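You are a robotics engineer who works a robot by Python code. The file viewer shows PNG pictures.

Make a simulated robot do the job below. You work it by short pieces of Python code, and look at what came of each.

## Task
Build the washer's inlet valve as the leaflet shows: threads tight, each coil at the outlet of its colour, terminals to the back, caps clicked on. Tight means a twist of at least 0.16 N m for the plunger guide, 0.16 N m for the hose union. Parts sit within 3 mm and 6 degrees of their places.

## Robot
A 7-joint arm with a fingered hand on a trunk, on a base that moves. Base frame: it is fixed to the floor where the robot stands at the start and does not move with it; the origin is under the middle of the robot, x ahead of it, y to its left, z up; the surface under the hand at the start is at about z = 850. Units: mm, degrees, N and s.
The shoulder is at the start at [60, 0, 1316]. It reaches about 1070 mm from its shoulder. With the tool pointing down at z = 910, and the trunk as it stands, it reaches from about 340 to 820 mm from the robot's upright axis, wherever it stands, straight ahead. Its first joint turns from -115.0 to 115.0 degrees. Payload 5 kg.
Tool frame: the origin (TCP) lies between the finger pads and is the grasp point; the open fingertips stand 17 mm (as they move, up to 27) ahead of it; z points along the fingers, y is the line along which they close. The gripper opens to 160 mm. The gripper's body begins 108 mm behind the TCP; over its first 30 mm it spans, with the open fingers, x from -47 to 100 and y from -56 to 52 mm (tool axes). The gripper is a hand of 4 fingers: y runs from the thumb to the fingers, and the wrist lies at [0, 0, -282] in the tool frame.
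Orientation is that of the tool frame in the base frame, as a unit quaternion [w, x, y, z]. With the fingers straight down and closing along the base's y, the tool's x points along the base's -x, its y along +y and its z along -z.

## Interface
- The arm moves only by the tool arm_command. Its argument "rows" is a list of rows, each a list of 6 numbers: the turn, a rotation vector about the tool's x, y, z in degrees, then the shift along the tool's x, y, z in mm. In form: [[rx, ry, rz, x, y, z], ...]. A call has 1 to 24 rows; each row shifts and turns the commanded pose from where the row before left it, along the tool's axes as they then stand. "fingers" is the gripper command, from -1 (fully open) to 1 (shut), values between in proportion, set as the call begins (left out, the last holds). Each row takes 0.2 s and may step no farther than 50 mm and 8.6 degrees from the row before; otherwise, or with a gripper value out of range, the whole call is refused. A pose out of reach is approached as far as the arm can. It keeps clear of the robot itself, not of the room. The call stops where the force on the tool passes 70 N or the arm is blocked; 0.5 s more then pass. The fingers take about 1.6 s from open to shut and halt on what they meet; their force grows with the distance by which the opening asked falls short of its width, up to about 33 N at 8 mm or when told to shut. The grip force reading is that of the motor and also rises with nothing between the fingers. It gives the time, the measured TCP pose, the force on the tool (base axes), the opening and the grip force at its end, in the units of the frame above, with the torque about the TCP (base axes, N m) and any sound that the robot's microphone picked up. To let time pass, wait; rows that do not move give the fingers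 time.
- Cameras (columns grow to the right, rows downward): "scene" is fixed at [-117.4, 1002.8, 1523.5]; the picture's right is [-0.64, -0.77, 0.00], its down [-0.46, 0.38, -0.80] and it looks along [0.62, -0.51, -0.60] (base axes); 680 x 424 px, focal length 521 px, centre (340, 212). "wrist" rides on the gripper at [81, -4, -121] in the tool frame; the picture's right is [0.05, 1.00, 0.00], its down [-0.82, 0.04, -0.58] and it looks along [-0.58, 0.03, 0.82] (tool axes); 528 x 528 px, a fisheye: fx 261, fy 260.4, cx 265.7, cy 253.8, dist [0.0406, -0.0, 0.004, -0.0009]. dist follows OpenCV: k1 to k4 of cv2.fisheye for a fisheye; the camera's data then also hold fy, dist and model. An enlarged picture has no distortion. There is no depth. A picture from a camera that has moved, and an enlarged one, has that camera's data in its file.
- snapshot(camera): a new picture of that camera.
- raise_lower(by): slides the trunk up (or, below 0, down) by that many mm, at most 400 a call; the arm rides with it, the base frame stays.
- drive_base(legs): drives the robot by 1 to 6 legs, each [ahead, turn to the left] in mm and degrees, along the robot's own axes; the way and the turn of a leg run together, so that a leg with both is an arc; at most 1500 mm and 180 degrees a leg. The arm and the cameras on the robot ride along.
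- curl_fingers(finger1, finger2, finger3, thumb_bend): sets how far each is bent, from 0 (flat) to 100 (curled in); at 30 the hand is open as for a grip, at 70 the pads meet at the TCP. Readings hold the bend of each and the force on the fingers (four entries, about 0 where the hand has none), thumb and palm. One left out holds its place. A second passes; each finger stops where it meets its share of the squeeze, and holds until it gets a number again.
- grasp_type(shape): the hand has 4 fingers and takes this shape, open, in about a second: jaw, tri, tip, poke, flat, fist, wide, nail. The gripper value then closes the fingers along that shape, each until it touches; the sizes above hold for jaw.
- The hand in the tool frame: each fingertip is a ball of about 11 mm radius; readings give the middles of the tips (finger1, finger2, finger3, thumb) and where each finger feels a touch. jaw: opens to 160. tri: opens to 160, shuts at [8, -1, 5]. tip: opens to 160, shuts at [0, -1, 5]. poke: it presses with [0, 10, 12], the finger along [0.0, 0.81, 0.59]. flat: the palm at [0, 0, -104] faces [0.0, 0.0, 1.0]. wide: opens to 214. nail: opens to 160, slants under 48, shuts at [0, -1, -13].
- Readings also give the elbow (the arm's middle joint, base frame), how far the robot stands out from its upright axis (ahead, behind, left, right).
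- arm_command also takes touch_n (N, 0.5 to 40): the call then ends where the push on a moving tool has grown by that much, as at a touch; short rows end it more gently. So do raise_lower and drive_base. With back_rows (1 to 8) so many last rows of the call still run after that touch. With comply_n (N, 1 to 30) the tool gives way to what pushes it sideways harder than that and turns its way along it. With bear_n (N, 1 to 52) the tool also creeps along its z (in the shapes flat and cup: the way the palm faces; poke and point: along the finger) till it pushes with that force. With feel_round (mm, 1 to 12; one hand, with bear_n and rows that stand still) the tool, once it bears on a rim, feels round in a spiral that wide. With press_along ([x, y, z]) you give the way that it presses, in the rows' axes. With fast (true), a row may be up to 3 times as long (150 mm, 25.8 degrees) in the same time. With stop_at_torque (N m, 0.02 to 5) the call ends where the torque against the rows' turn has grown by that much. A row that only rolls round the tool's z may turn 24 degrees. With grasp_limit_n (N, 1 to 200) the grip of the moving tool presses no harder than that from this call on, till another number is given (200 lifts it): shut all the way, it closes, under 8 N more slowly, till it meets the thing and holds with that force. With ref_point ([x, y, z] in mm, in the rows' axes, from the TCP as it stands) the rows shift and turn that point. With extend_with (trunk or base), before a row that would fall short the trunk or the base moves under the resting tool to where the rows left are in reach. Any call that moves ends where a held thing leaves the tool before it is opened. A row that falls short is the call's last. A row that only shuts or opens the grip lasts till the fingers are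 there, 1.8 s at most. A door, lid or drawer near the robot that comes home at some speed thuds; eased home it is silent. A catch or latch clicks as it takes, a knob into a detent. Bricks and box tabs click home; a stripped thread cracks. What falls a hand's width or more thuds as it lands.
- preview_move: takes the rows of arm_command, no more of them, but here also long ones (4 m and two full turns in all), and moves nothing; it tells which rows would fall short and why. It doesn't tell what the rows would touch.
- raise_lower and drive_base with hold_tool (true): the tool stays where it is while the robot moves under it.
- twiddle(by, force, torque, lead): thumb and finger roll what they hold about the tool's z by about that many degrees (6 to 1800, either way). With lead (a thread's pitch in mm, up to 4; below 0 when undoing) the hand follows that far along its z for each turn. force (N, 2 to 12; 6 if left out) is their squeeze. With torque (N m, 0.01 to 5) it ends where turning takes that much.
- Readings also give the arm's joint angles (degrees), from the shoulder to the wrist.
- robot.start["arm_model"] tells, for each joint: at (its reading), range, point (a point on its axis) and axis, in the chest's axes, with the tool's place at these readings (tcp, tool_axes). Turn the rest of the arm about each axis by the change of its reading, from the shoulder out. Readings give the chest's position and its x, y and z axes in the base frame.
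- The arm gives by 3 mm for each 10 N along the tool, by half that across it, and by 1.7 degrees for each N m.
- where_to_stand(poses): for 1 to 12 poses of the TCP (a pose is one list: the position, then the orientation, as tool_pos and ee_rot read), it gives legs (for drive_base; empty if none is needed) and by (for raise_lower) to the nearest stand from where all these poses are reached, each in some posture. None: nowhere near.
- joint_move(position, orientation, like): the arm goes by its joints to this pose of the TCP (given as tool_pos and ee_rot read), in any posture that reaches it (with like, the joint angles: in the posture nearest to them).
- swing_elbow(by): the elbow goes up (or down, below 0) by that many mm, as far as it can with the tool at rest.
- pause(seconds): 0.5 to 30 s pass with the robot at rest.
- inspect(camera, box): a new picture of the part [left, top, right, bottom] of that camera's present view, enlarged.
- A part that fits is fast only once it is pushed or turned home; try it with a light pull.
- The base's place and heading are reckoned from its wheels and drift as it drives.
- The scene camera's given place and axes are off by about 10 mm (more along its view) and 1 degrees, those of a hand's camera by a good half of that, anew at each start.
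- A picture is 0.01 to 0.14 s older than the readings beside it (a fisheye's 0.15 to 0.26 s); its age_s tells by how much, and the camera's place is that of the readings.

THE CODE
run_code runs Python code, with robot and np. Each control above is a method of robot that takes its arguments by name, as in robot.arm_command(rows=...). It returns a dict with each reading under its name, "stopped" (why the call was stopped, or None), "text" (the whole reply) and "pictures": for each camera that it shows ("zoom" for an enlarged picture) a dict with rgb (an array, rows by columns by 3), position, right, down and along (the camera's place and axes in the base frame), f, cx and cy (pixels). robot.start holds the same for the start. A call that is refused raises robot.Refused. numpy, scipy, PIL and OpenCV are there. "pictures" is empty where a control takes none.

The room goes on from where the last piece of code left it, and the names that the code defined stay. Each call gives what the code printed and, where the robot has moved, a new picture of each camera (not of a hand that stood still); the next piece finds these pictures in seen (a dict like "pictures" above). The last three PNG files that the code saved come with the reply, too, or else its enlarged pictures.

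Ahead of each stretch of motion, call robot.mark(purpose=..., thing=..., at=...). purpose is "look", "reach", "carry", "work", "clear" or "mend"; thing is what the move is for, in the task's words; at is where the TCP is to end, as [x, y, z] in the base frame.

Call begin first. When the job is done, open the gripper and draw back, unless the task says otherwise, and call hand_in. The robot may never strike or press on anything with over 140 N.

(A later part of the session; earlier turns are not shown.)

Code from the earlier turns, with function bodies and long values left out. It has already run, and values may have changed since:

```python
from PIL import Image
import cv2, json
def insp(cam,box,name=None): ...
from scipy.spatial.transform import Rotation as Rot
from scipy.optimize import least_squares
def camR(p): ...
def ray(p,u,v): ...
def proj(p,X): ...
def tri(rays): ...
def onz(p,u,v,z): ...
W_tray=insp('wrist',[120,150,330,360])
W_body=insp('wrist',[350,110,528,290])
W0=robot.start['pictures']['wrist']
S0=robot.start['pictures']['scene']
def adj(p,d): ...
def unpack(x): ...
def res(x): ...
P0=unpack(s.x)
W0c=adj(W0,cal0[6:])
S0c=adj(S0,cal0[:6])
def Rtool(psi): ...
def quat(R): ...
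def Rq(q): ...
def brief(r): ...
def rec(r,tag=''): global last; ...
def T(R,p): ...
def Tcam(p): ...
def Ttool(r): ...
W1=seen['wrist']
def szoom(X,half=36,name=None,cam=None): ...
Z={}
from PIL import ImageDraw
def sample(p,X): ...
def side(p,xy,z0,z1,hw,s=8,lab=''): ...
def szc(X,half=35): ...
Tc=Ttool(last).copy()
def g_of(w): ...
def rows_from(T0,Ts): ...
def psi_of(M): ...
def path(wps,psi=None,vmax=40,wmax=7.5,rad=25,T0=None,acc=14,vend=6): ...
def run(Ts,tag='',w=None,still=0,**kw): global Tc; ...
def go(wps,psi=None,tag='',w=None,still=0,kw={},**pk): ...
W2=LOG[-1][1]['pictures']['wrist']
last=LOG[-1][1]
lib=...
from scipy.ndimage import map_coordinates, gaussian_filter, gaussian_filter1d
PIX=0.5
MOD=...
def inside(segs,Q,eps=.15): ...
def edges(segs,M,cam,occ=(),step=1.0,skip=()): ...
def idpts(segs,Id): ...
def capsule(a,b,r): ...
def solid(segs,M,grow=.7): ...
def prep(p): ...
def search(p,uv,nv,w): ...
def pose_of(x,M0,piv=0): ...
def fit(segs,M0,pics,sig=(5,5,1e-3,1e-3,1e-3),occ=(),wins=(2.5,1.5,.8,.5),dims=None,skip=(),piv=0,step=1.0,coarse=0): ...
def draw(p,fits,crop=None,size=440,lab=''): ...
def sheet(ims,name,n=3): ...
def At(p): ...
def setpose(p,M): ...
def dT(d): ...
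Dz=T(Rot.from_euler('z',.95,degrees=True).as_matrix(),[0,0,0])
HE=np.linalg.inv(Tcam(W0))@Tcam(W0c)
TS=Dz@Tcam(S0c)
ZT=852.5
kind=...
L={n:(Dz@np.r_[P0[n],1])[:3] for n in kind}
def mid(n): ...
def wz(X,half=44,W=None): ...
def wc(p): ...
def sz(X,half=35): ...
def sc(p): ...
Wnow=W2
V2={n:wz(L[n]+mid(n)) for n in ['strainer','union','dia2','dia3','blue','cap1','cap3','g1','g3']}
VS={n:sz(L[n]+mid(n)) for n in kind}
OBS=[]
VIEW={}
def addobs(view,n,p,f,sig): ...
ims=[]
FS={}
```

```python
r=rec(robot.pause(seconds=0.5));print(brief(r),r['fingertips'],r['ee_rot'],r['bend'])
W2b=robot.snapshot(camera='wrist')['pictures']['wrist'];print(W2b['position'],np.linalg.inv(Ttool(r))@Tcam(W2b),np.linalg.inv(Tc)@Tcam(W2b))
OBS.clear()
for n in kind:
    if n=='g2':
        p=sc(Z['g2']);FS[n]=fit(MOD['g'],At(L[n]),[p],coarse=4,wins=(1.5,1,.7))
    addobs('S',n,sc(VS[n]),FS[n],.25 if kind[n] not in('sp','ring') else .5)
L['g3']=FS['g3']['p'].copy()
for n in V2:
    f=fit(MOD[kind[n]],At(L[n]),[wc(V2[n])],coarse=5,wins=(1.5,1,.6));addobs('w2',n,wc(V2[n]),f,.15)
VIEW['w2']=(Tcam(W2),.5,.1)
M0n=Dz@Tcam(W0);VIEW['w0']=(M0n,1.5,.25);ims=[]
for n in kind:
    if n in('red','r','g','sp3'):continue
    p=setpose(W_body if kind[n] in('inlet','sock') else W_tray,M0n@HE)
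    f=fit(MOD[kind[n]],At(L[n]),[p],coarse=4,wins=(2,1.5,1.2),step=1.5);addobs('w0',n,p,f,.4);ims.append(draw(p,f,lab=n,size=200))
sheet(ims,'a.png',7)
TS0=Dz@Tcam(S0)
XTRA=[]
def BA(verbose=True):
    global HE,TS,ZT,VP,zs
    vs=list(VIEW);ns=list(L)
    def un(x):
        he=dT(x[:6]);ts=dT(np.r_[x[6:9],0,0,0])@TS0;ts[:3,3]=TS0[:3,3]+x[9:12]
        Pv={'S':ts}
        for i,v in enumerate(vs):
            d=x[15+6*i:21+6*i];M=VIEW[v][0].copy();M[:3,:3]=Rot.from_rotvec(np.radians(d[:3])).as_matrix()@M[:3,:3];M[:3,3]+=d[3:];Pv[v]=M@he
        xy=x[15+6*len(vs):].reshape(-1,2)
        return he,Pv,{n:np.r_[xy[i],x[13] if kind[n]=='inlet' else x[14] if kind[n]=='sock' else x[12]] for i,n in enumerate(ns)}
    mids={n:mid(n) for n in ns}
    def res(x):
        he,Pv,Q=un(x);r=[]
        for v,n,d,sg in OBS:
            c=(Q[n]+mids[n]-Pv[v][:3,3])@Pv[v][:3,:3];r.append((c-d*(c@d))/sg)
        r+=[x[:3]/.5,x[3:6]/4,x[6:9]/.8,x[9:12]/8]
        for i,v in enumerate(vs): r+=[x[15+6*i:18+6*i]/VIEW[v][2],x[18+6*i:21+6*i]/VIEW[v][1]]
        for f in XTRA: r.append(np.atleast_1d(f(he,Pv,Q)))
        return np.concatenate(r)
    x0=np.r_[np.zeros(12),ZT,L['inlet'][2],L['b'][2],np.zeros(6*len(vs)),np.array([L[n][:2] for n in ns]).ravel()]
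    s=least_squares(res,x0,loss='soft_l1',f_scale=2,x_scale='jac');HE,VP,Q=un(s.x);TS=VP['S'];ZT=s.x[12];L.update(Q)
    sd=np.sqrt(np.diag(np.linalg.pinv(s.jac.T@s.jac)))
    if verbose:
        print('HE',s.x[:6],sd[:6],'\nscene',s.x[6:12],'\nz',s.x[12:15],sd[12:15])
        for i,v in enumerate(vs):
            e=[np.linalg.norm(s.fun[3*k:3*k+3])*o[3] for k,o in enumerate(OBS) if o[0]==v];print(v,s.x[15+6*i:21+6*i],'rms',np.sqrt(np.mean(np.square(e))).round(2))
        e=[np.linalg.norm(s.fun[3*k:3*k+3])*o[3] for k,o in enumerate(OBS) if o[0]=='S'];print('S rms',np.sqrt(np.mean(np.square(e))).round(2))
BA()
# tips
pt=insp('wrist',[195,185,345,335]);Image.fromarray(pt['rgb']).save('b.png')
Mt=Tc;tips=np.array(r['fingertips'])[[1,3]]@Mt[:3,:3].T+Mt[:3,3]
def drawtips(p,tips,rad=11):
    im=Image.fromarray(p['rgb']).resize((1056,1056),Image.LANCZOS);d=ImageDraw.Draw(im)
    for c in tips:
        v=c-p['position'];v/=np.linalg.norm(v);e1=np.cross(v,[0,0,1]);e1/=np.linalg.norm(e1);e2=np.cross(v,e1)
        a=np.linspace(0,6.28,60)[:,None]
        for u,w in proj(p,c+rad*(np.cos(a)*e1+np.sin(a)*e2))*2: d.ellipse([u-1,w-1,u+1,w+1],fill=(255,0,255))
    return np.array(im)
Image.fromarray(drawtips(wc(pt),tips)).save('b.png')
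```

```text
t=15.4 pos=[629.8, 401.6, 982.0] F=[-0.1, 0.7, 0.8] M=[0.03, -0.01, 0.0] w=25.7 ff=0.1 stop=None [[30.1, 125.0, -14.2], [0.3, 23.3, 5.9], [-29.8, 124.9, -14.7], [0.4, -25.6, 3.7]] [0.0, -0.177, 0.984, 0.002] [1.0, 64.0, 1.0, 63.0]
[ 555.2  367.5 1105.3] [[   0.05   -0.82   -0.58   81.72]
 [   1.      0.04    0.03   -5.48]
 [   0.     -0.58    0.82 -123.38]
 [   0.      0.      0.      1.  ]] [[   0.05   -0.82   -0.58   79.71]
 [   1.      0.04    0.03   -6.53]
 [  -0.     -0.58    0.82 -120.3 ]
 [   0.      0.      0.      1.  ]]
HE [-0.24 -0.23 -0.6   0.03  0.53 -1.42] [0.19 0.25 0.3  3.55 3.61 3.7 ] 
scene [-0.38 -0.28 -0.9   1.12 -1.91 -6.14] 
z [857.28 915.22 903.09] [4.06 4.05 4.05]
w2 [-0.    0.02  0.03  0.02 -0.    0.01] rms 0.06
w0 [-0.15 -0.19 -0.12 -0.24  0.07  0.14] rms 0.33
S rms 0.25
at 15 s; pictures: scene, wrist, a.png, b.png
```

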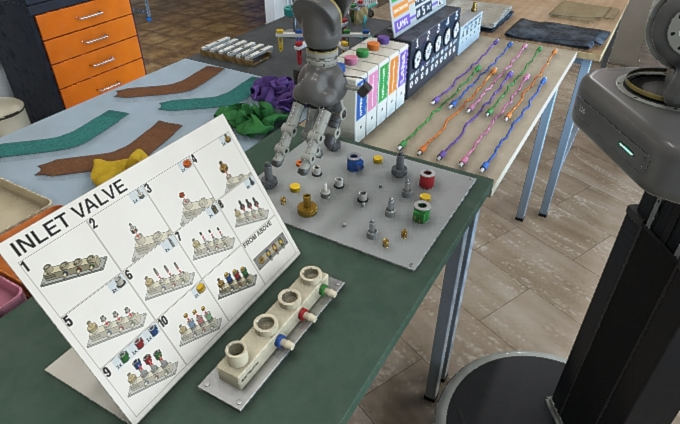

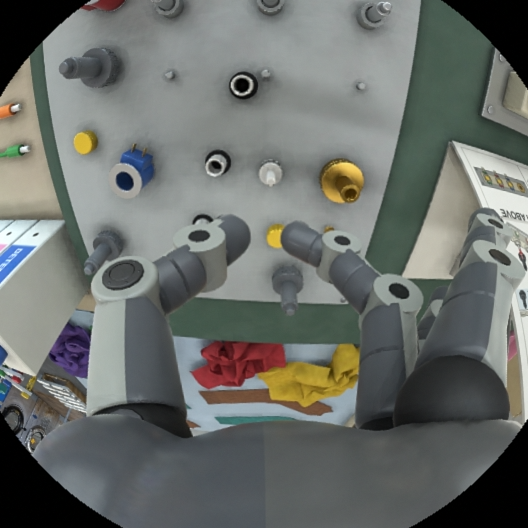

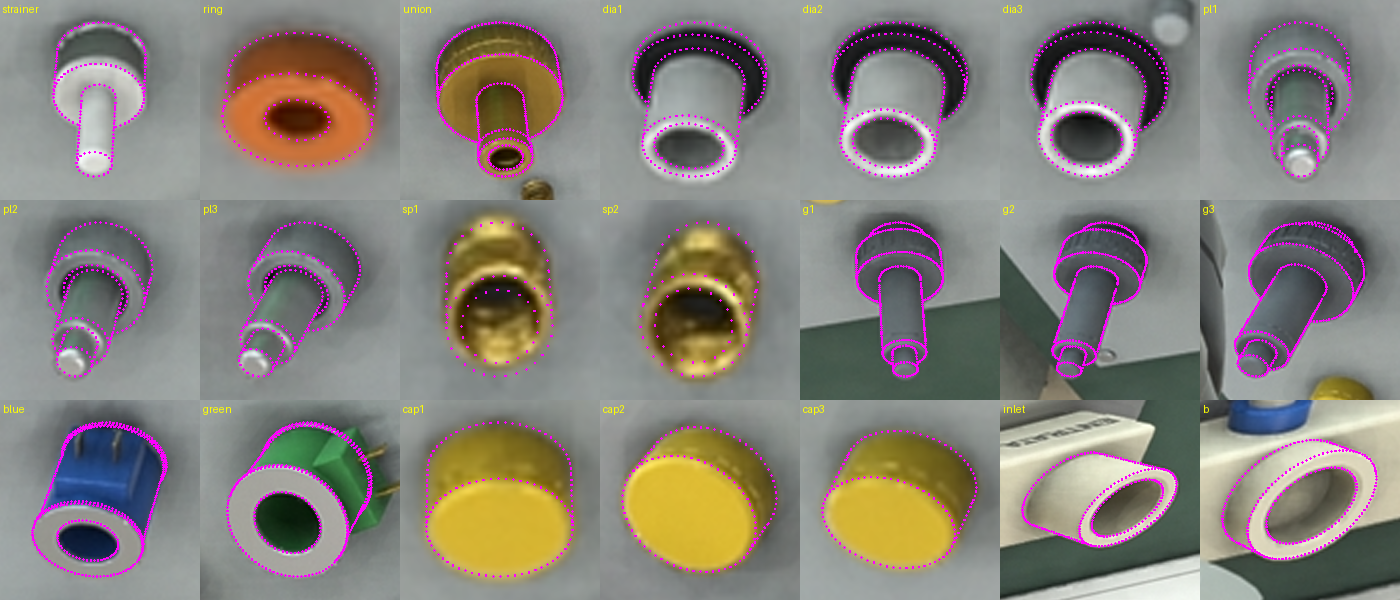

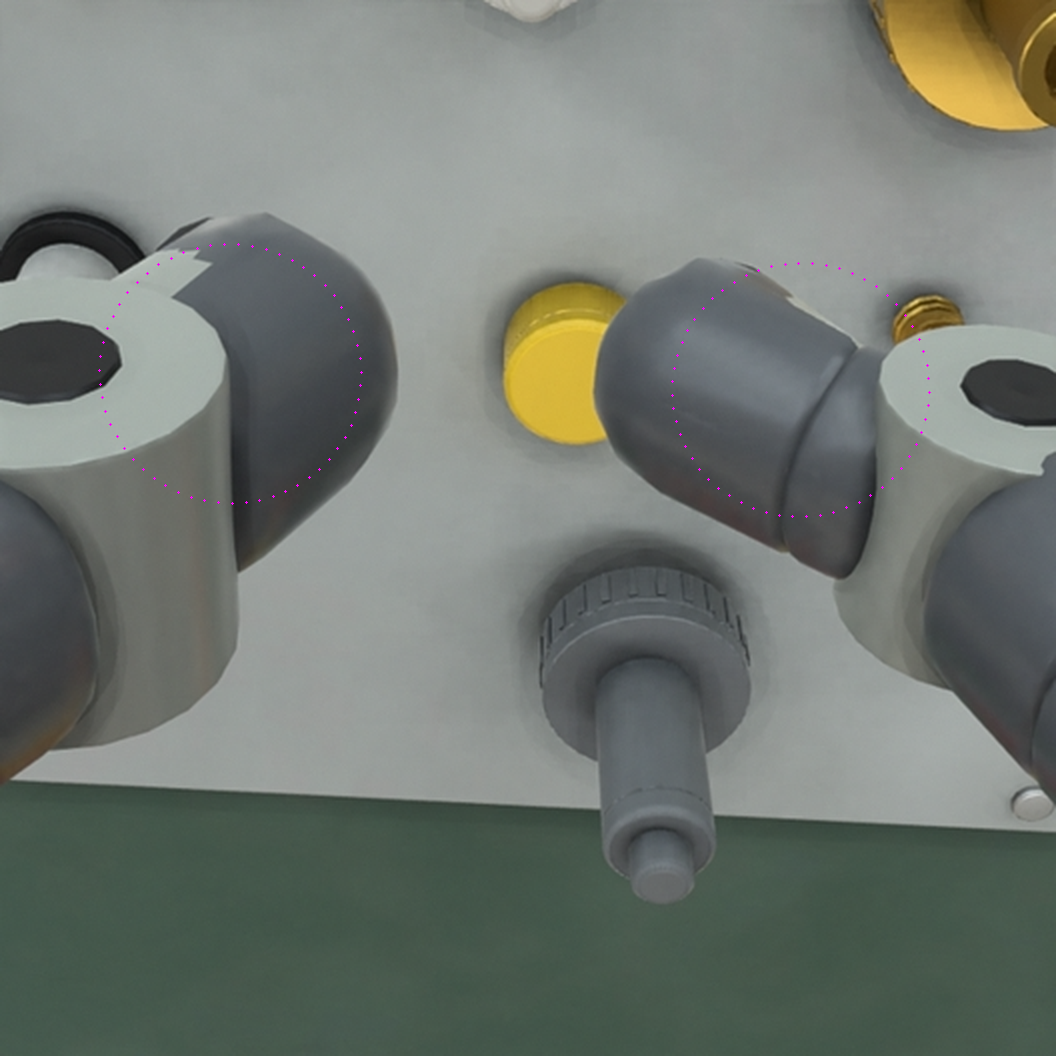

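```python
import time
p=insp('wrist',[195,185,345,335]);print(p['age_s'],p['position'])
r=rec(robot.pause(seconds=0.6));print(brief(r),r['fingertips'],r['ee_rot'],r['bend'])
pt=insp('wrist',[195,185,345,335]);print(pt['position'],pt['age_s'])
tips=np.array(r['fingertips'])[[1,3]]@Mt[:3,:3].T+Mt[:3,3]
Image.fromarray(np.hstack([p['rgb'],cv2.resize(drawtips(wc(pt),tips),(528,528),interpolation=cv2.INTER_AREA)])).save('a.png')
ps=sz(Tc[:3,3]+[-20,50,10],40)
Image.fromarray(ps['rgb']).resize((1360,848),Image.LANCZOS).save('b.png')
```

```text
0.237 [ 555.2  367.5 1105.3]
t=16.0 pos=[629.7, 401.7, 982.1] F=[-0.1, 0.5, -1.3] M=[0.0, -0.04, 0.01] w=26.1 ff=0.0 stop=None [[30.1, 125.0, -14.2], [0.3, 23.3, 5.9], [-29.8, 124.9, -14.7], [0.4, -25.6, 3.7]] [0.0, -0.177, 0.984, 0.002] [1.0, 64.0, 1.0, 63.0]
[ 555.1  367.6 1105.3] 0.236
at 16 s; pictures: scene, wrist, a.png, b.png
```

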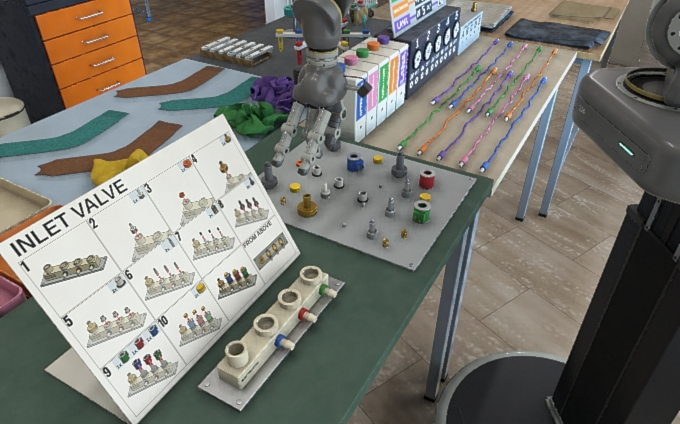

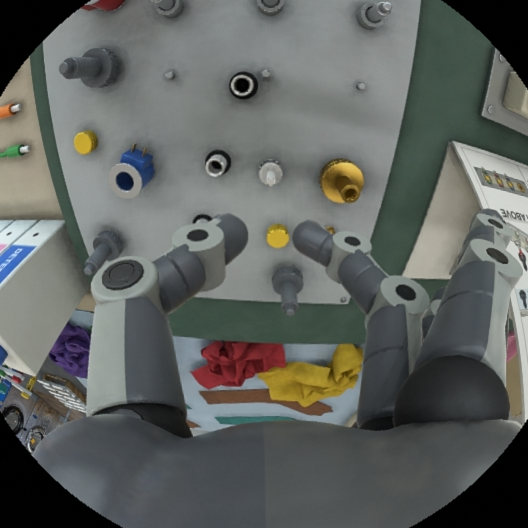

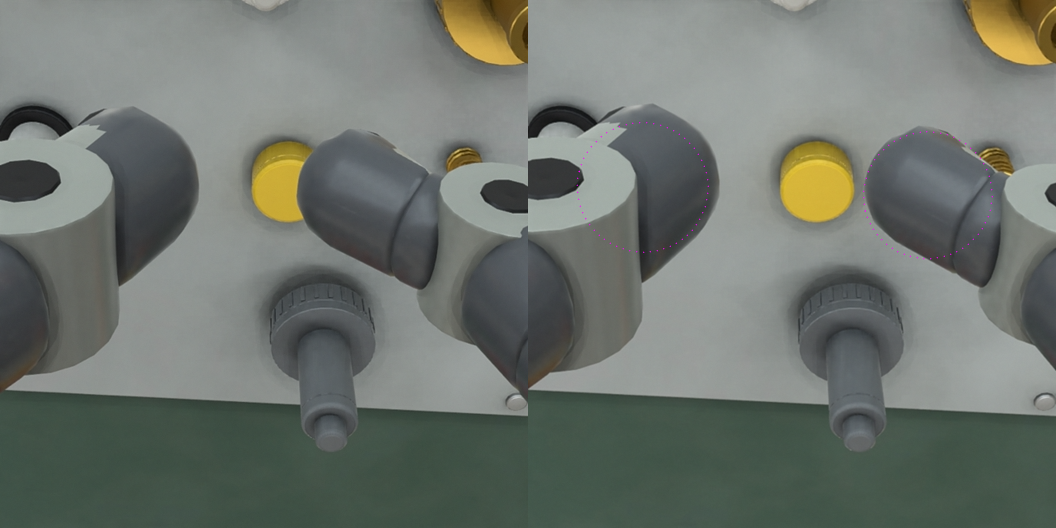

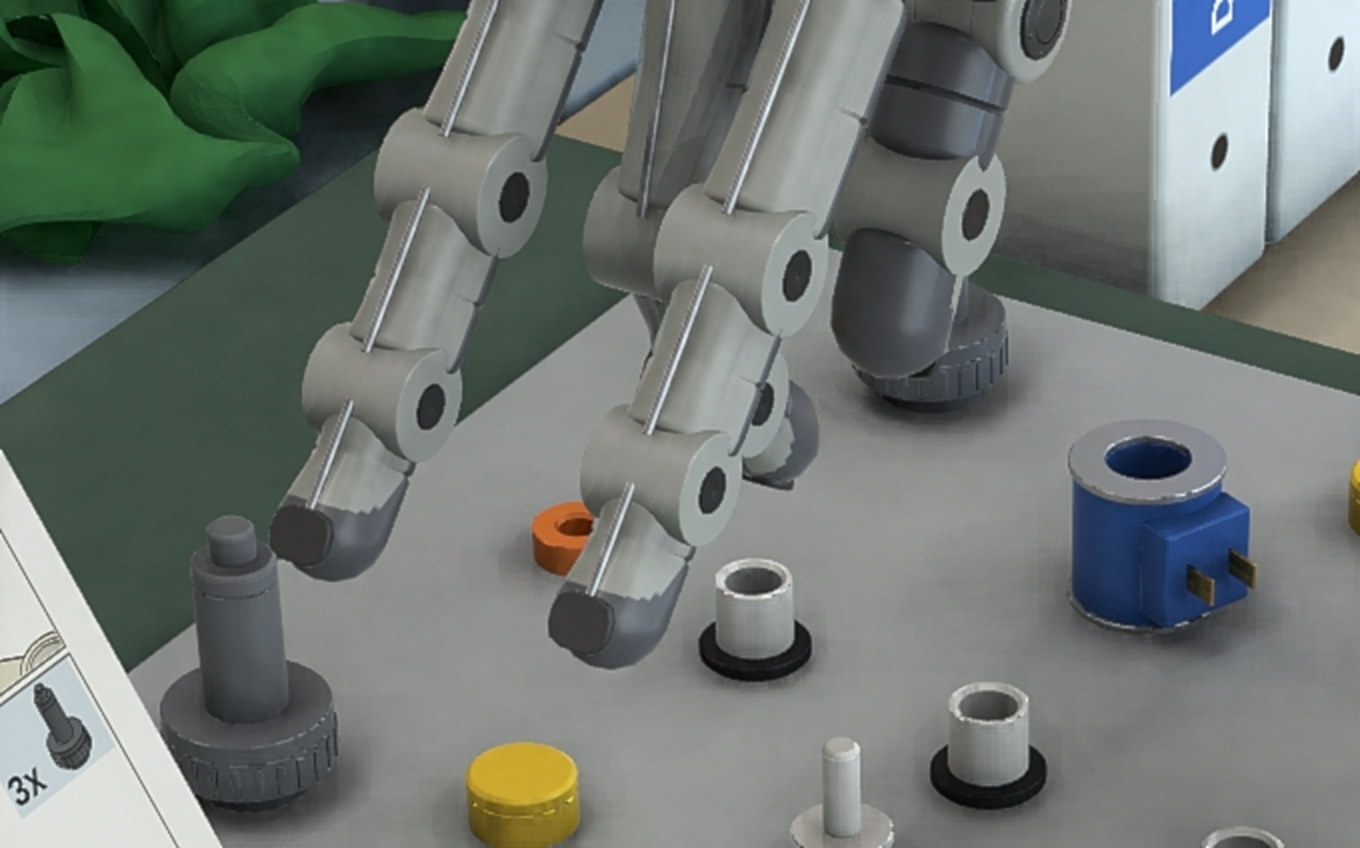

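```python
def wview(name,ns,sig=.12,coarse=3,half=44,prior=(.6,.12),show=None,occ=()):
    global Wnow
    Wnow=robot.snapshot(camera='wrist')['pictures']['wrist'];VIEW[name]=(Tcam(Wnow),*prior);ims=[]
    OBS[:]=[o for o in OBS if o[0]!=name]
    for n in ns:
        p=wc(wz(L[n]+mid(n),half));f=fit(MOD[kind[n]],At(L[n]),[p],coarse=coarse,wins=(1.2,.8,.5),occ=occ)
        print(n,f['x'][:2],f['q'],end='; ')
        if f['q'] and f['q'][0]>.25: addobs(name,n,p,f,sig*(3 if kind[n]=='sp' else 1));PICS.setdefault(n,[]).append((name,p))
        ims.append(draw(p,f,lab=n,size=300))
    print()
    if show: sheet(ims,show,4)
PICS={}
wview('w2',['strainer','union','dia2','dia3','blue','cap1','cap3','g1','g3'])
BA()
tips4=np.array(r['fingertips'])@Tc[:3,:3].T+Tc[:3,3]
def drawballs(p,tips,rad=11,k=2):
    H,W_=p['rgb'].shape[:2];im=Image.fromarray(p['rgb']).resize((W_*k,H*k),Image.LANCZOS);d=ImageDraw.Draw(im)
    for c in tips:
        v=c-p['position'];v/=np.linalg.norm(v);e1=np.cross(v,[0,0,1]);e1/=np.linalg.norm(e1);e2=np.cross(v,e1)
        a=np.linspace(0,6.28,60)[:,None]
        for u,w in proj(p,c+rad*(np.cos(a)*e1+np.sin(a)*e2))*k: d.ellipse([u-1,w-1,u+1,w+1],fill=(255,0,255))
    return np.array(im)
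Image.fromarray(drawballs(sc(ps),tips4)).save('a.png')
p=wc(wz(tips4[0]));Image.fromarray(drawballs(p,tips4)).save('b.png')
print(np.linalg.inv(Tc)@Tcam(wc(Wnow)))
```

```text
strainer [-0.73  0.43] [0.65]; union [-0.8   0.43] [0.55]; dia2 [-0.79  0.31] [0.74]; dia3 [-1.    0.25] [0.74]; blue [-0.93  0.01] [0.39]; cap1 [-0.61  0.43] [0.63]; cap3 [-0.63  0.02] [0.47]; g1 [-0.84  0.12] [0.51]; g3 [-0.87  0.2 ] [0.41]; 
HE [-0.34 -0.25 -0.65 -0.25  0.26 -1.73] [0.19 0.25 0.3  3.56 3.6  3.74] 
scene [-0.39 -0.31 -0.85  0.32 -3.01 -6.53] 
z [857.95 915.55 903.48] [4.1  4.09 4.09]
w2 [ 0.    0.01  0.04  0.08 -0.03  0.01] rms 0.05
w0 [-0.15 -0.12 -0.11 -0.49  0.31  0.16] rms 0.31
S rms 0.27
[[   0.06   -0.81   -0.58   80.54]
 [   1.      0.05    0.03   -6.69]
 [   0.01   -0.58    0.81 -121.86]
 [   0.      0.      0.      1.  ]]
at 16 s; pictures: a.png, b.png
```

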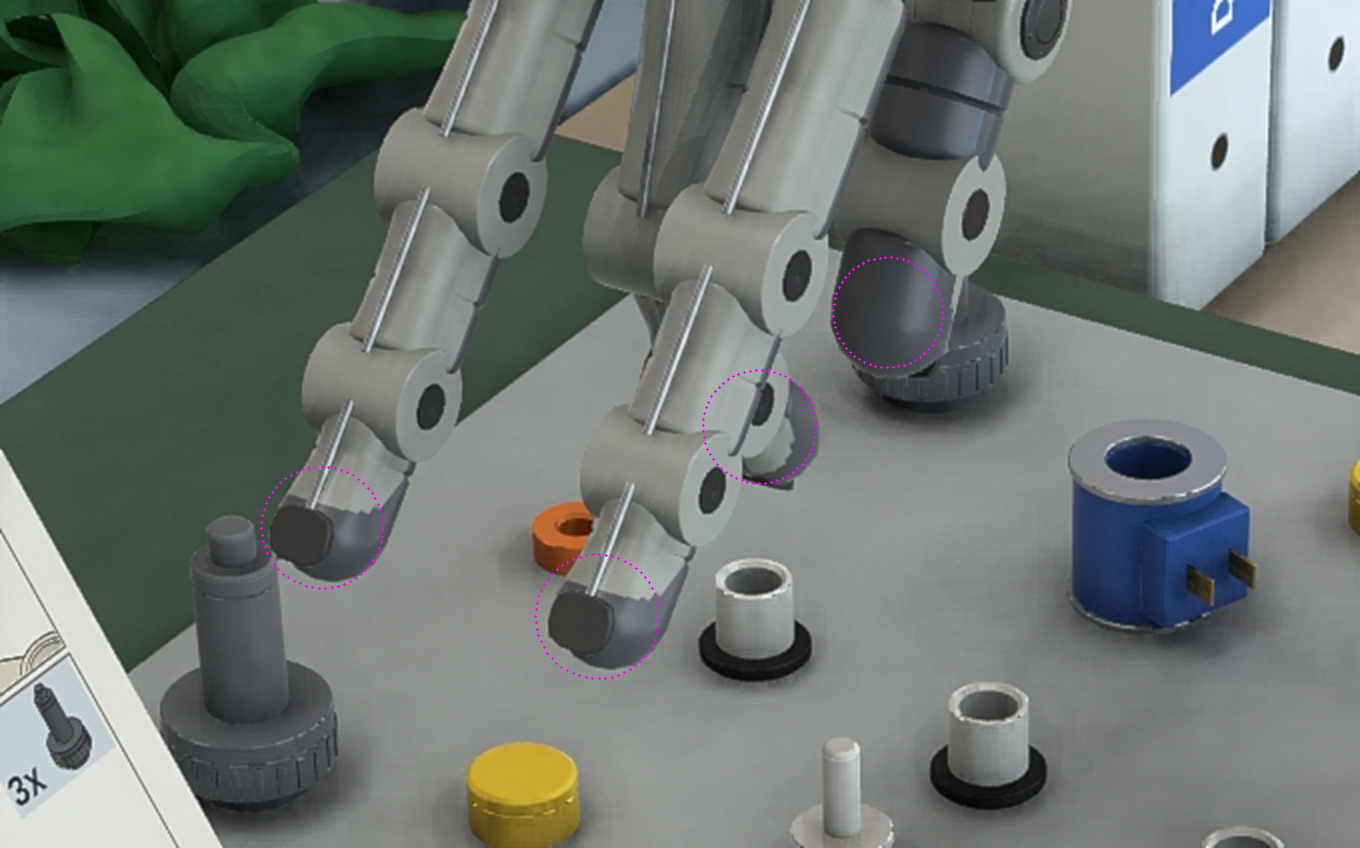

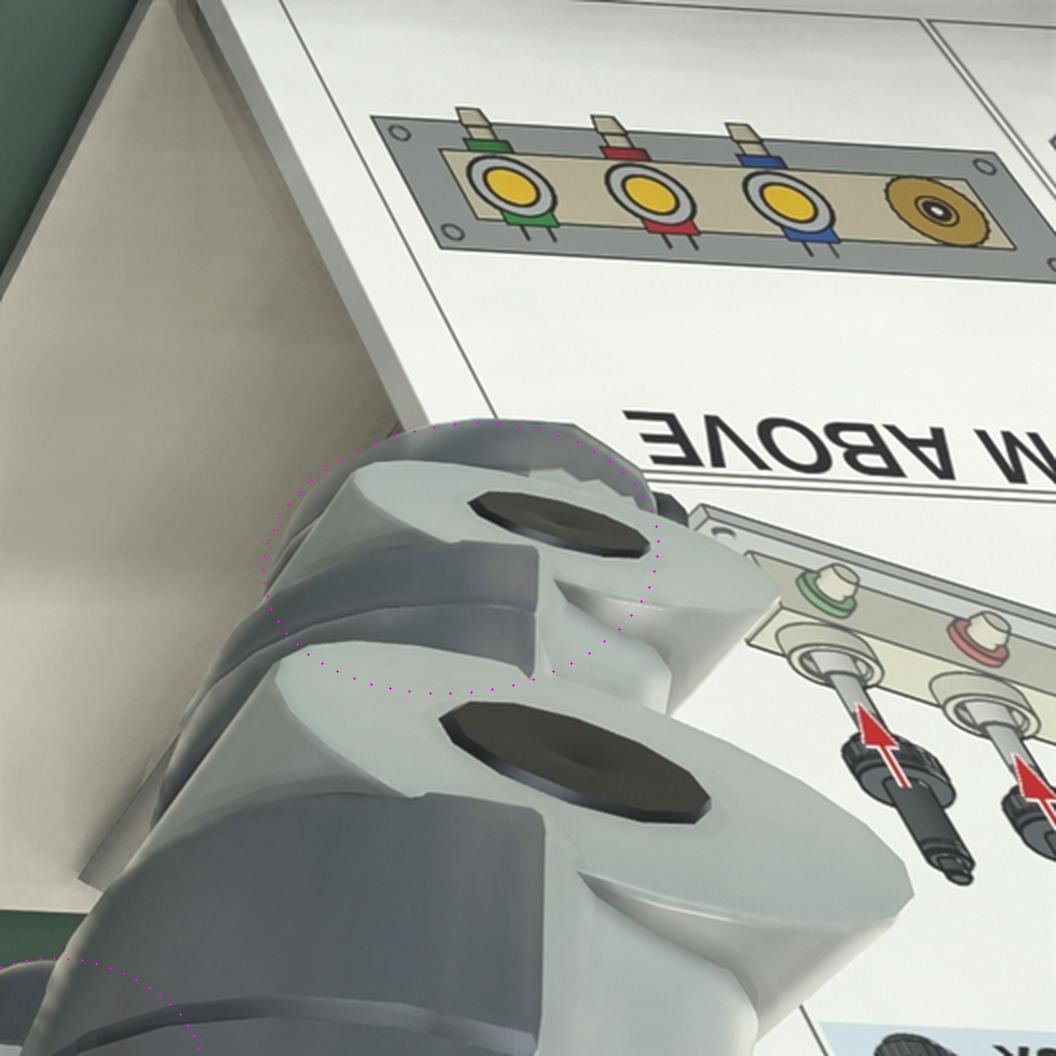

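```python
MOUNT=np.linalg.inv(Tc)@Tcam(wc(Wnow))
def totool(X,M=None): M=Tc if M is None else M;return (np.array(X)-M[:3,3])@M[:3,:3]
for a,b in [((797,275),(575,762)),((712,489),(560,523))]:
    X,e=tri([ray(sc(ps),a[0]/2,a[1]/2),ray(p,b[0]/2,b[1]/2)]);print('f1',totool(X),e)
Wc=wc(Wnow)
X,e=tri([ray(sc(ps),975/2,215/2),ray(Wc,197,234)]);print('thumb dist',totool(X),e)
X,e=tri([ray(sc(ps),1043/2,25/2),ray(Wc,123,273)]);print('thumb prox',totool(X),e)
X,e=tri([ray(sc(ps),762/2,404/2),ray(Wc,351,241)]);print('f2 dist',totool(X),e)
def onx(p,u,v,x):
    o,d=ray(p,u,v);o=totool(o);d=d@Tc[:3,:3];return o+d*(x-o[0])/d[0]
for uv in[(351,241),(405,292)]:print(onx(Wc,*uv,12.5))
for n in L: print(n,L[n],totool(L[n])[:2])
```

```text
f1 [ 43.44  77.31 -64.13] [np.float64(0.1513084414834303), np.float64(0.1513084414833511)]
f1 [ 42.65 105.76 -34.35] [np.float64(0.005475053175687675), np.float64(0.0054750531761337375)]
thumb dist [ 14.31 -37.12 -16.41] [np.float64(0.3912044845188143), np.float64(0.3912044845187838)]
thumb prox [ 14.99 -61.88 -48.12] [np.float64(0.3522731010559296), np.float64(0.3522731010560497)]
f2 dist [ 12.    40.55 -10.98] [np.float64(0.008184771235130367), np.float64(0.008184771235186263)]
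[ 12.5   40.21 -11.78]
[ 12.5   55.23 -49.53]
strainer [624.46 400.66 857.95] [3.24 0.41]
ring [770.16 362.61 857.95] [-120.06  -86.05]
union [602.36 466.81 857.95] [ 0.89 70.11]
dia1 [709.41 358.06 857.95] [-61.54 -69.13]
dia2 [636.71 350.59 857.95] [  9.21 -50.8 ]
dia3 [559.73 346.15 857.95] [ 82.9  -28.12]
pl1 [453.3  416.75 857.95] [158.05  75.14]
pl2 [482.42 337.79 857.95] [158.28  -9.01]
pl3 [511.71 258.3  857.95] [158.54 -93.72]
sp1 [414.14 417.22 857.95] [194.59  89.23]
sp2 [410.3  368.71 857.95] [215.1   45.11]
sp3 [659.05 489.93 857.95] [-60.31  72.02]
g1 [737.09 473.87 857.95] [-127.84   29.76]
g2 [777.46 252.05 857.95] [ -88.36 -192.21]
g3 [581.3  211.69 857.95] [ 109.56 -161.67]
blue [672.51 274.07 857.95] [   2.32 -134.99]
green [430.29 297.87 857.95] [221.06 -28.25]
red [509.85 194.93 857.95] [ 182.37 -152.47]
cap1 [687.79 437.64 857.95] [-69.01  12.99]
cap2 [470.81 241.52 857.95] [202.72 -95.2 ]
cap3 [659.99 207.01 857.95] [  37.44 -193.48]
inlet [336.2  792.36 915.55] [136.88 468.01]
b [360.3  726.99 903.48] [137.08 398.35]
r [382.58 666.37 903.48] [137.32 333.76]
g [404.91 605.73 903.48] [137.53 269.15]
at 16 s; pictures: none, as the robot has not moved
```

```python
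PIN=np.array([0.2,-1.1,4.8])     # middle between the two tips, tool axes
def tcp_for(X,psi,off=PIN): return np.array(X,float)-Rtool(psi)@np.array(off)
def snap():
    global Wnow,Tv
    Wnow=robot.snapshot(camera='wrist')['pictures']['wrist'];Tv=Tcam(wc(Wnow))@np.linalg.inv(MOUNT);return Tv
def handocc(r=None,M=None):
    r=r or last;M=Tv if M is None else M;ft=np.array(r['fingertips']);w=lambda x:M[:3,:3]@np.array(x,float)+M[:3,3]
    f,t=ft[1],ft[3]
    return [capsule(w(f),w(f+[0,17,-17]),12),capsule(w(t),w(t+[0,-12,-20]),13.5),capsule(w(f+[-5,17,-17]),w(f+[5,17,-17]),14.5),capsule(w(t+[-6,-12,-20]),w(t+[6,-12,-20]),15.5)]
def devs():
    print('cam-derived minus commanded',Tv[:3,3]-Tc[:3,3],Rot.from_matrix(Tv[:3,:3]@Tc[:3,:3].T).as_rotvec(degrees=True))
tgt=tcp_for(L['strainer']+[0,0,30.5],20.4)
robot.mark(purpose='reach',thing='strainer',at=tgt.tolist())
r=go([tgt+[0,0,25],tgt],tag='down',w=19,still=2,vmax=25)
snap();devs();print(r['fingertips'])
p=wc(wz(L['strainer']+[0,0,20],55));f=fit(MOD['strainer'],At(L['strainer']),[p],coarse=3,wins=(1.2,.8,.5),occ=handocc(),sig=(5,5,1e-3,1e-3,1e-3))
print(f['x'],f['q'],'grasp point in tool',totool(f['p']+[0,0,30.5],Tv))
q=sc(sz(L['strainer']+[0,0,25]))
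sheet([draw(p,f,crop=1.8,size=640),draw(q,f,crop=2.5,size=640)],'a.png')
```

```text
down t=17.7 pos=[626.7, 403.6, 892.8] F=[-0.5, -0.3, -0.2] M=[0.0, -0.02, -0.01] w=18.6 ff=0.1 stop=None dev [ 2.44  1.84 -0.45] [ 0.23  0.04 -0.01] []
cam-derived minus commanded [0.06 1.67 1.12] [0.07 0.13 0.06]
[[30.5, 121.9, -12.7], [0.2, 20.4, 5.8], [-29.6, 121.9, -13.5], [-0.5, -22.1, 4.3]]
[ 0.82 -1.27 -0.    0.    0.  ] [0.72] grasp point in tool [ 0.51 -4.13  5.92]
at 18 s; pictures: scene, wrist, a.png
```

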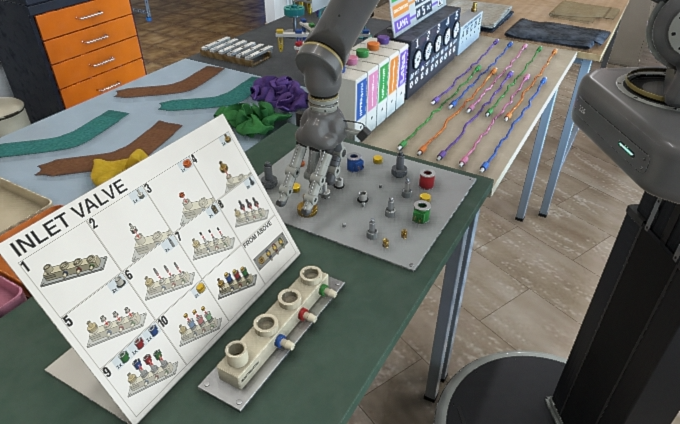

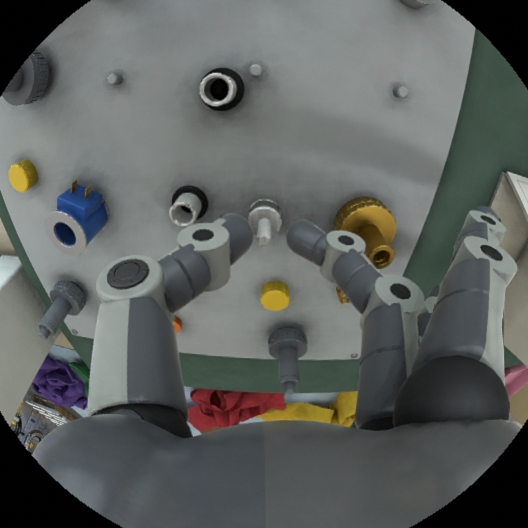

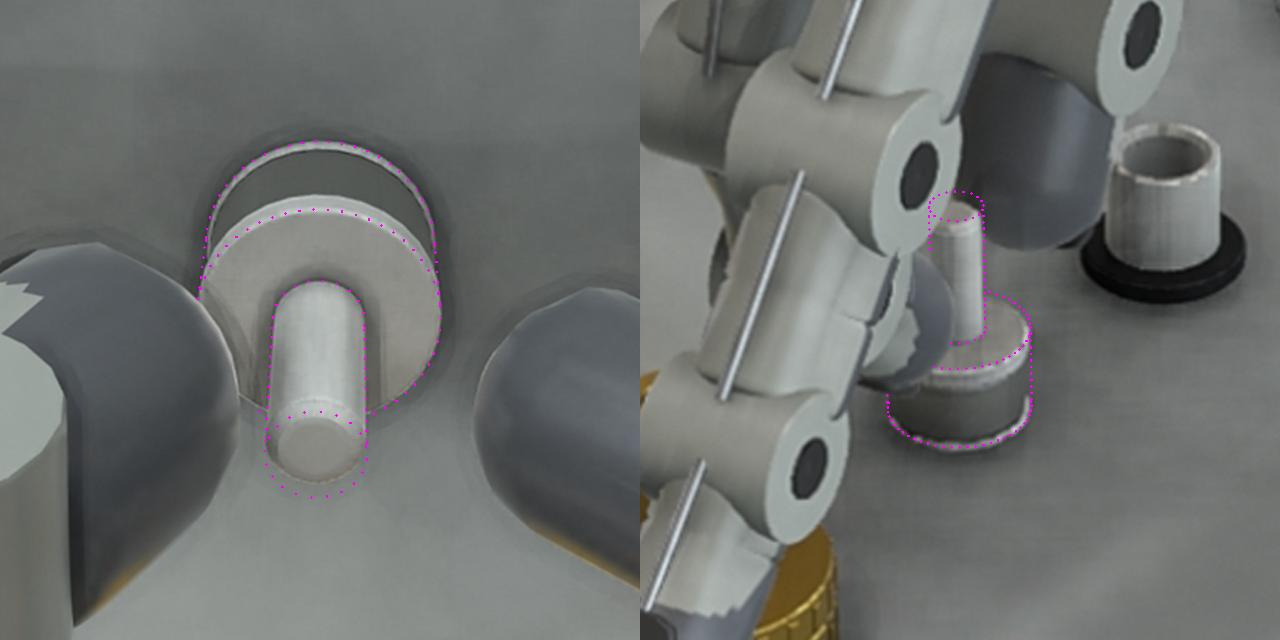

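```python
for k in VIEW:
    if k!='w0': VIEW[k]=(VIEW[k][0],1.0,.12)
wview('w3',['strainer','dia2','dia3','blue','cap1','cap3','g1','g2'],prior=(1.0,.12),occ=handocc(),half=50,coarse=4,show='a.png')
BA()
def vt(name): return VP[name]@np.linalg.inv(MOUNT)
for v in ['w2','w3']: print(v,vt(v)[:3,3],Rot.from_matrix(vt(v)[:3,:3]@Rtool(20.4).T).as_rotvec(degrees=True))
print(Tc[:3,3])
def vpics(n): return [setpose(p,VP[v]) for v,p in PICS[n] if v in VP][-3:]+[sc(VS[n])]
f=fit(MOD['strainer'],At(L['strainer']),vpics('strainer')[1:],sig=(2,2,.3,1e-3,1e-3),dims=[(0,0),(1,0),[(0,3),(1,2)],(1,3)],wins=(1,.7,.5));print(f['x'],f['segs'],f['q'])
f=fit(MOD['dia'],At(L['dia2']),vpics('dia2')[1:],sig=(2,2,.3,1e-3,1e-3),dims=[(0,0),(1,0),(1,1),[(0,3),(1,2)],(1,3)],wins=(1,.7,.5));print(f['x'],f['segs'],f['q'])
f=fit(MOD['cap'],At(L['cap1']),vpics('cap1')[1:],sig=(2,2,.3,1e-3,1e-3),dims=[(0,0),(0,3)],wins=(1,.7,.5));print(f['x'],f['segs'],f['q'])
f=fit(MOD['g'],At(L['g1']),vpics('g1')[1:],sig=(2,2,.3,1e-3,1e-3),dims=[(0,0),(1,0),(2,0),(3,0),[(0,3),(1,2)],[(1,3),(2,2)],[(2,3),(3,2)],(3,3)],wins=(1,.7,.5));print(f['x'],f['segs'],f['q'])
f=fit(MOD['coil'],At(L['blue']),vpics('blue')[1:],sig=(2,2,.3,1e-3,1e-3),dims=[[(0,0),(2,0)],(1,0),(2,1),[(1,3),(2,2),(2,3)]],wins=(1,.7,.5));print(f['x'],f['segs'],f['q'])
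print(totool(L['strainer']+[0,0,30],vt('w3')))
```

```text
strainer [ 0.82 -1.3 ] [0.7]; dia2 [ 0.61 -0.95] [0.57]; dia3 [ 1.21 -0.88] [0.63]; blue [-0.91  0.47] [0.27]; cap1 [-0.27 -1.68] [0.44]; cap3 [-0.15  1.61] [0.35]; g1 [-1.17 -2.42] [0.36]; g2 [-1.35  0.11] [0.38]; 
HE [-0.26 -0.29 -0.69 -1.09  0.29 -1.85] [0.15 0.22 0.28 3.52 3.61 3.76] 
scene [-0.44 -0.35 -0.85 -1.45 -2.17 -6.94] 
z [856.52 913.74 901.75] [4.07 4.05 4.05]
w2 [ 0.07  0.04  0.06  1.11 -0.82 -0.61] rms 0.11
w0 [-0.18 -0.23 -0.15 -0.74  0.4  -0.29] rms 0.31
w3 [-0.07 -0.01 -0.01 -0.67  0.65  0.89] rms 0.16
S rms 0.28
w2 [628.78 399.85 984.36] [-0.01  0.1   0.07]
w3 [623.85 402.95 895.23] [-0.09  0.18  0.06]
[624.26 401.76 893.25]
[-0.29 -0.11  0.44  0.   -0.    0.03 -0.02 -0.17 -1.47] [[np.float64(10.726065342975643), 0, 0, np.float64(13.831009108665063)], [np.float64(3.9771617801279446), 0, np.float64(13.831009108665063), np.float64(34.03329647771189)]] [0.66, 0.62]
[-0.11 -0.12  0.16  0.   -0.    0.02 -0.13  0.11 -0.4  -0.19] [[np.float64(12.723639879819517), 0, 0, np.float64(2.5981862175705186)], [np.float64(8.672558557748255), np.float64(6.611207335448077), np.float64(2.5981862175705186), np.float64(18.811206526979593)]] [0.75, 0.52]
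[ 0.07 -0.07 -0.07 -0.   -0.   -0.11 -0.35] [[np.float64(11.894777839955932), 0, 0, np.float64(11.652369972609831)]] [0.84, 0.57]
[ 0.14  0.12  0.05  0.    0.   -0.95 -0.15  0.14 -0.05 -1.24  0.14 -0.03  0.16] [[np.float64(12.049265283832117), 0, 0, np.float64(6.760230869242191)], [np.float64(18.551355641036835), 0, np.float64(6.760230869242191), np.float64(20.14170952967314)], [np.float64(9.144221379116383), 0, np.float64(20.14170952967314), np.float64(55.97401111764305)], [np.float64(4.95389090981887), 0, np.float64(55.97401111764305), np.float64(63.661493462029235)]] [0.58, 0.47]
[ 0.86 -0.54 -0.21 -0.    0.    0.28 -0.1  -0.12 -0.63] [[np.float64(17.975874343218027), 0, 0, 1], [np.float64(16.902126208400652), 0, 1, np.float64(34.36643204397683)], [np.float64(17.975874343218027), np.float64(9.679735730447387), np.float64(34.36643204397683), np.float64(35.36643204397683)]] [0.46, 0.35]
[-0.52 -4.16  8.7 ]
at 18 s; pictures: a.png
```

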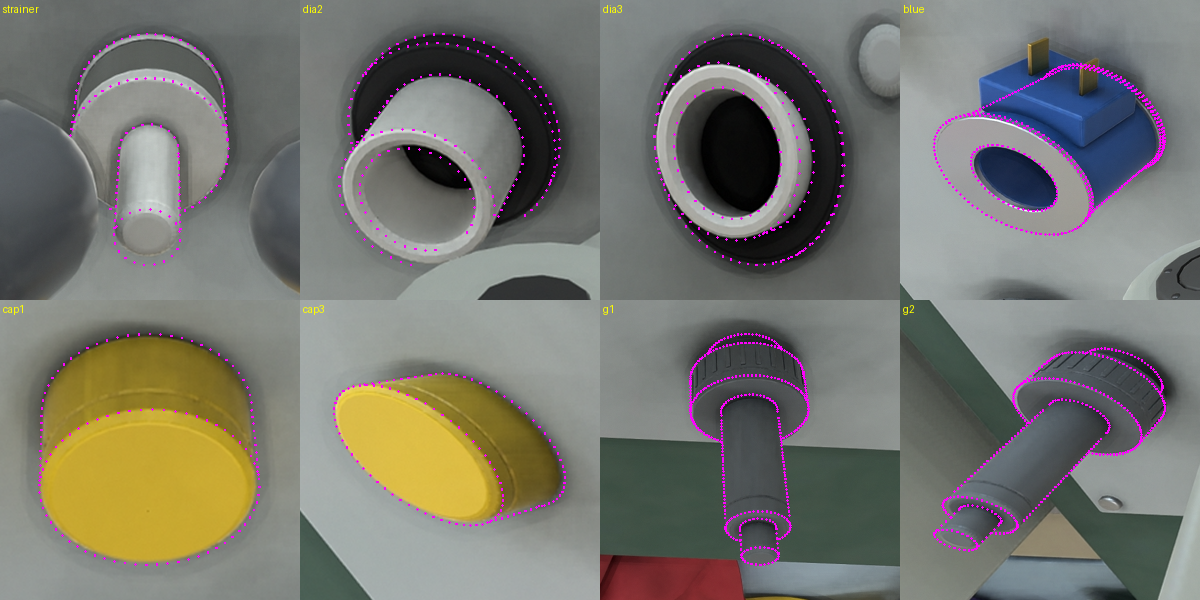

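```python
MOD['strainer']=[(10.72,0,0,13.8),(3.97,0,13.8,34.2)]
MOD['dia']=[(12.7,0,0,2.7),(8.68,6.6,2.7,18.8)]
MOD['cap']=[(11.9,0,0,11.65)]
MOD['g']=[(12.5,0,0,7.5),(18.55,0,7.5,20.1),(9.14,0,20.1,56),(4.95,0,56,63.6)]
MOD['coil']=[(17.9,0,0,1),(16.9,0,1,34.4),(17.9,9.7,34.4,35.4)]
def locate(ns,occ=None,half=50,coarse=3,show=None,name=None,verbose=True,prior=(1.5,.15)):
    """true pose of the tool from landmarks in the wrist camera"""
    global Tv,CP
    snap();CP0=Tcam(wc(Wnow));occ=handocc() if occ is None else occ;raw={}
    for n in ns:
        u,v=proj(wc(Wnow),L[n]+mid(n))[0]
        if np.hypot(u-264,v-264)>245 or not(25<u<503 and 25<v<400): continue
        raw[n]=wz(L[n]+mid(n),half)
    CP=CP0.copy()
    def mk(x):
        M=CP0.copy();M[:3,:3]=Rot.from_rotvec(np.radians(x[:3])).as_matrix()@M[:3,:3];M[:3,3]+=x[3:];return M
    for it in range(2):
        ob=[];ims=[]
        for n,p0 in raw.items():
            p=setpose(p0,CP)
            try: f=fit(MOD[kind[n]],At(L[n]),[p],coarse=coarse if it==0 else 0,wins=(1.2,.7) if it==0 else (.8,.5),occ=occ,skip=SKIP.get(kind[n],()))
            except Exception as e: continue
            if not f['q'] or f['q'][0]<.2: continue
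            c=(f['p']+mid(n)-p['position'])@camR(p);ob.append((n,c/np.linalg.norm(c),.15*SIGK.get(kind[n],1),p0,f['q'][0]))
            if it==1 and show: ims.append(draw(p,f,lab=n,size=300))
        def res(x):
            M=mk(x);r=[x[:3]/prior[1],x[3:]/prior[0]]
            for n,d,sg,_,_ in ob:
                c=(L[n]+mid(n)-M[:3,3])@M[:3,:3];r.append((c-d*(c@d))/sg)
            return np.concatenate(r)
        s=least_squares(res,np.zeros(6),loss='soft_l1',f_scale=2);CP=mk(s.x)
    Tv=CP@np.linalg.inv(MOUNT)
    if verbose: print('locate',s.x,{o[0]:(round(float(np.linalg.norm(s.fun[6+3*i:9+3*i])*o[2]),2),o[4]) for i,o in enumerate(ob)},'\n  true-cmd',Tv[:3,3]-Tc[:3,3],'tilt',Rot.from_matrix(Tv[:3,:3]@Rtool(psi_of(Tc)).T).as_rotvec(degrees=True))
    if name:
        VIEW[name]=(Tcam(Wnow),1.0,.12);OBS[:]=[o for o in OBS if o[0]!=name]
        for n,d,sg,p0,_ in ob: OBS.append((name,n,d,sg));PICS.setdefault(n,[]).append((name,p0))
    if show and ims: sheet(ims,show,4)
    return Tv
SKIP={'strainer':[(0,0)]};SIGK={'sp':3,'coil':2,'g':1.5,'plh':2}
def wp(X,half=50):
    u,v=proj(setpose(Wnow,CP),X)[0];u=np.clip(u,half,528-half);v=np.clip(v,half,528-half)
    return setpose(insp('wrist',[float(u-half),float(v-half),float(u+half),float(v+half)]),CP)
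def nudge(d,tag='nudge',n=None,still=2,w=None,dpsi=0,**kw):
    d=np.array(d,float);n=n or max(1,int(np.ceil(np.linalg.norm(d)/6)),int(np.ceil(abs(dpsi)/6)))
    Ts=[]
    for k in range(1,n+1):
        M=Tc.copy();M[:3,3]+=d*k/n;M[:3,:3]=Rot.from_euler('z',dpsi*k/n,degrees=True).as_matrix()@M[:3,:3];Ts.append(M)
    return run(Ts,tag,w,still,**kw)
def pinch(r=None):
    ft=np.array((r or last)['fingertips']);return (ft[1]+ft[3])/2
Tv=vt('w3');d=L['strainer']+[0,0,29.3]-(Tv[:3,:3]@[0,-0.9,5]+Tv[:3,3]);print(d)
r=nudge(d)
locate(['strainer','dia2','dia3','cap1','g1','blue'],name='w4')
print(totool(L['strainer']+[0,0,29.3],Tv),pinch())
p=wp(L['strainer']+[0,0,20]);Image.fromarray(drawballs(p,np.array(r['fingertips'])@Tv[:3,:3].T+Tv[:3,3])).save('a.png')
```

```text
[ 1.61 -2.88 -4.4 ]
nudge t=18.4 pos=[625.8, 400.9, 888.4] F=[0.2, 1.1, 0.5] M=[0.0, -0.03, 0.02] w=18.6 ff=0.1 stop=None dev [-0.08  2.02 -0.45] [ 0.23  0.04 -0.01] []
locate [ 0.02 -0.02  0.    1.03 -1.9   0.57] {'strainer': (0.08, 0.79), 'dia2': (0.06, 0.76), 'dia3': (0.02, 0.79), 'cap1': (0.11, 0.87), 'g1': (0.08, 0.5), 'blue': (0.24, 0.47)} 
  true-cmd [ 0.05 -0.62  1.07] tilt [0.03 0.14 0.07]
[-0.19  0.94  4.1 ] [-0.15 -0.85  5.05]
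at 18 s; pictures: scene, wrist, a.png
```

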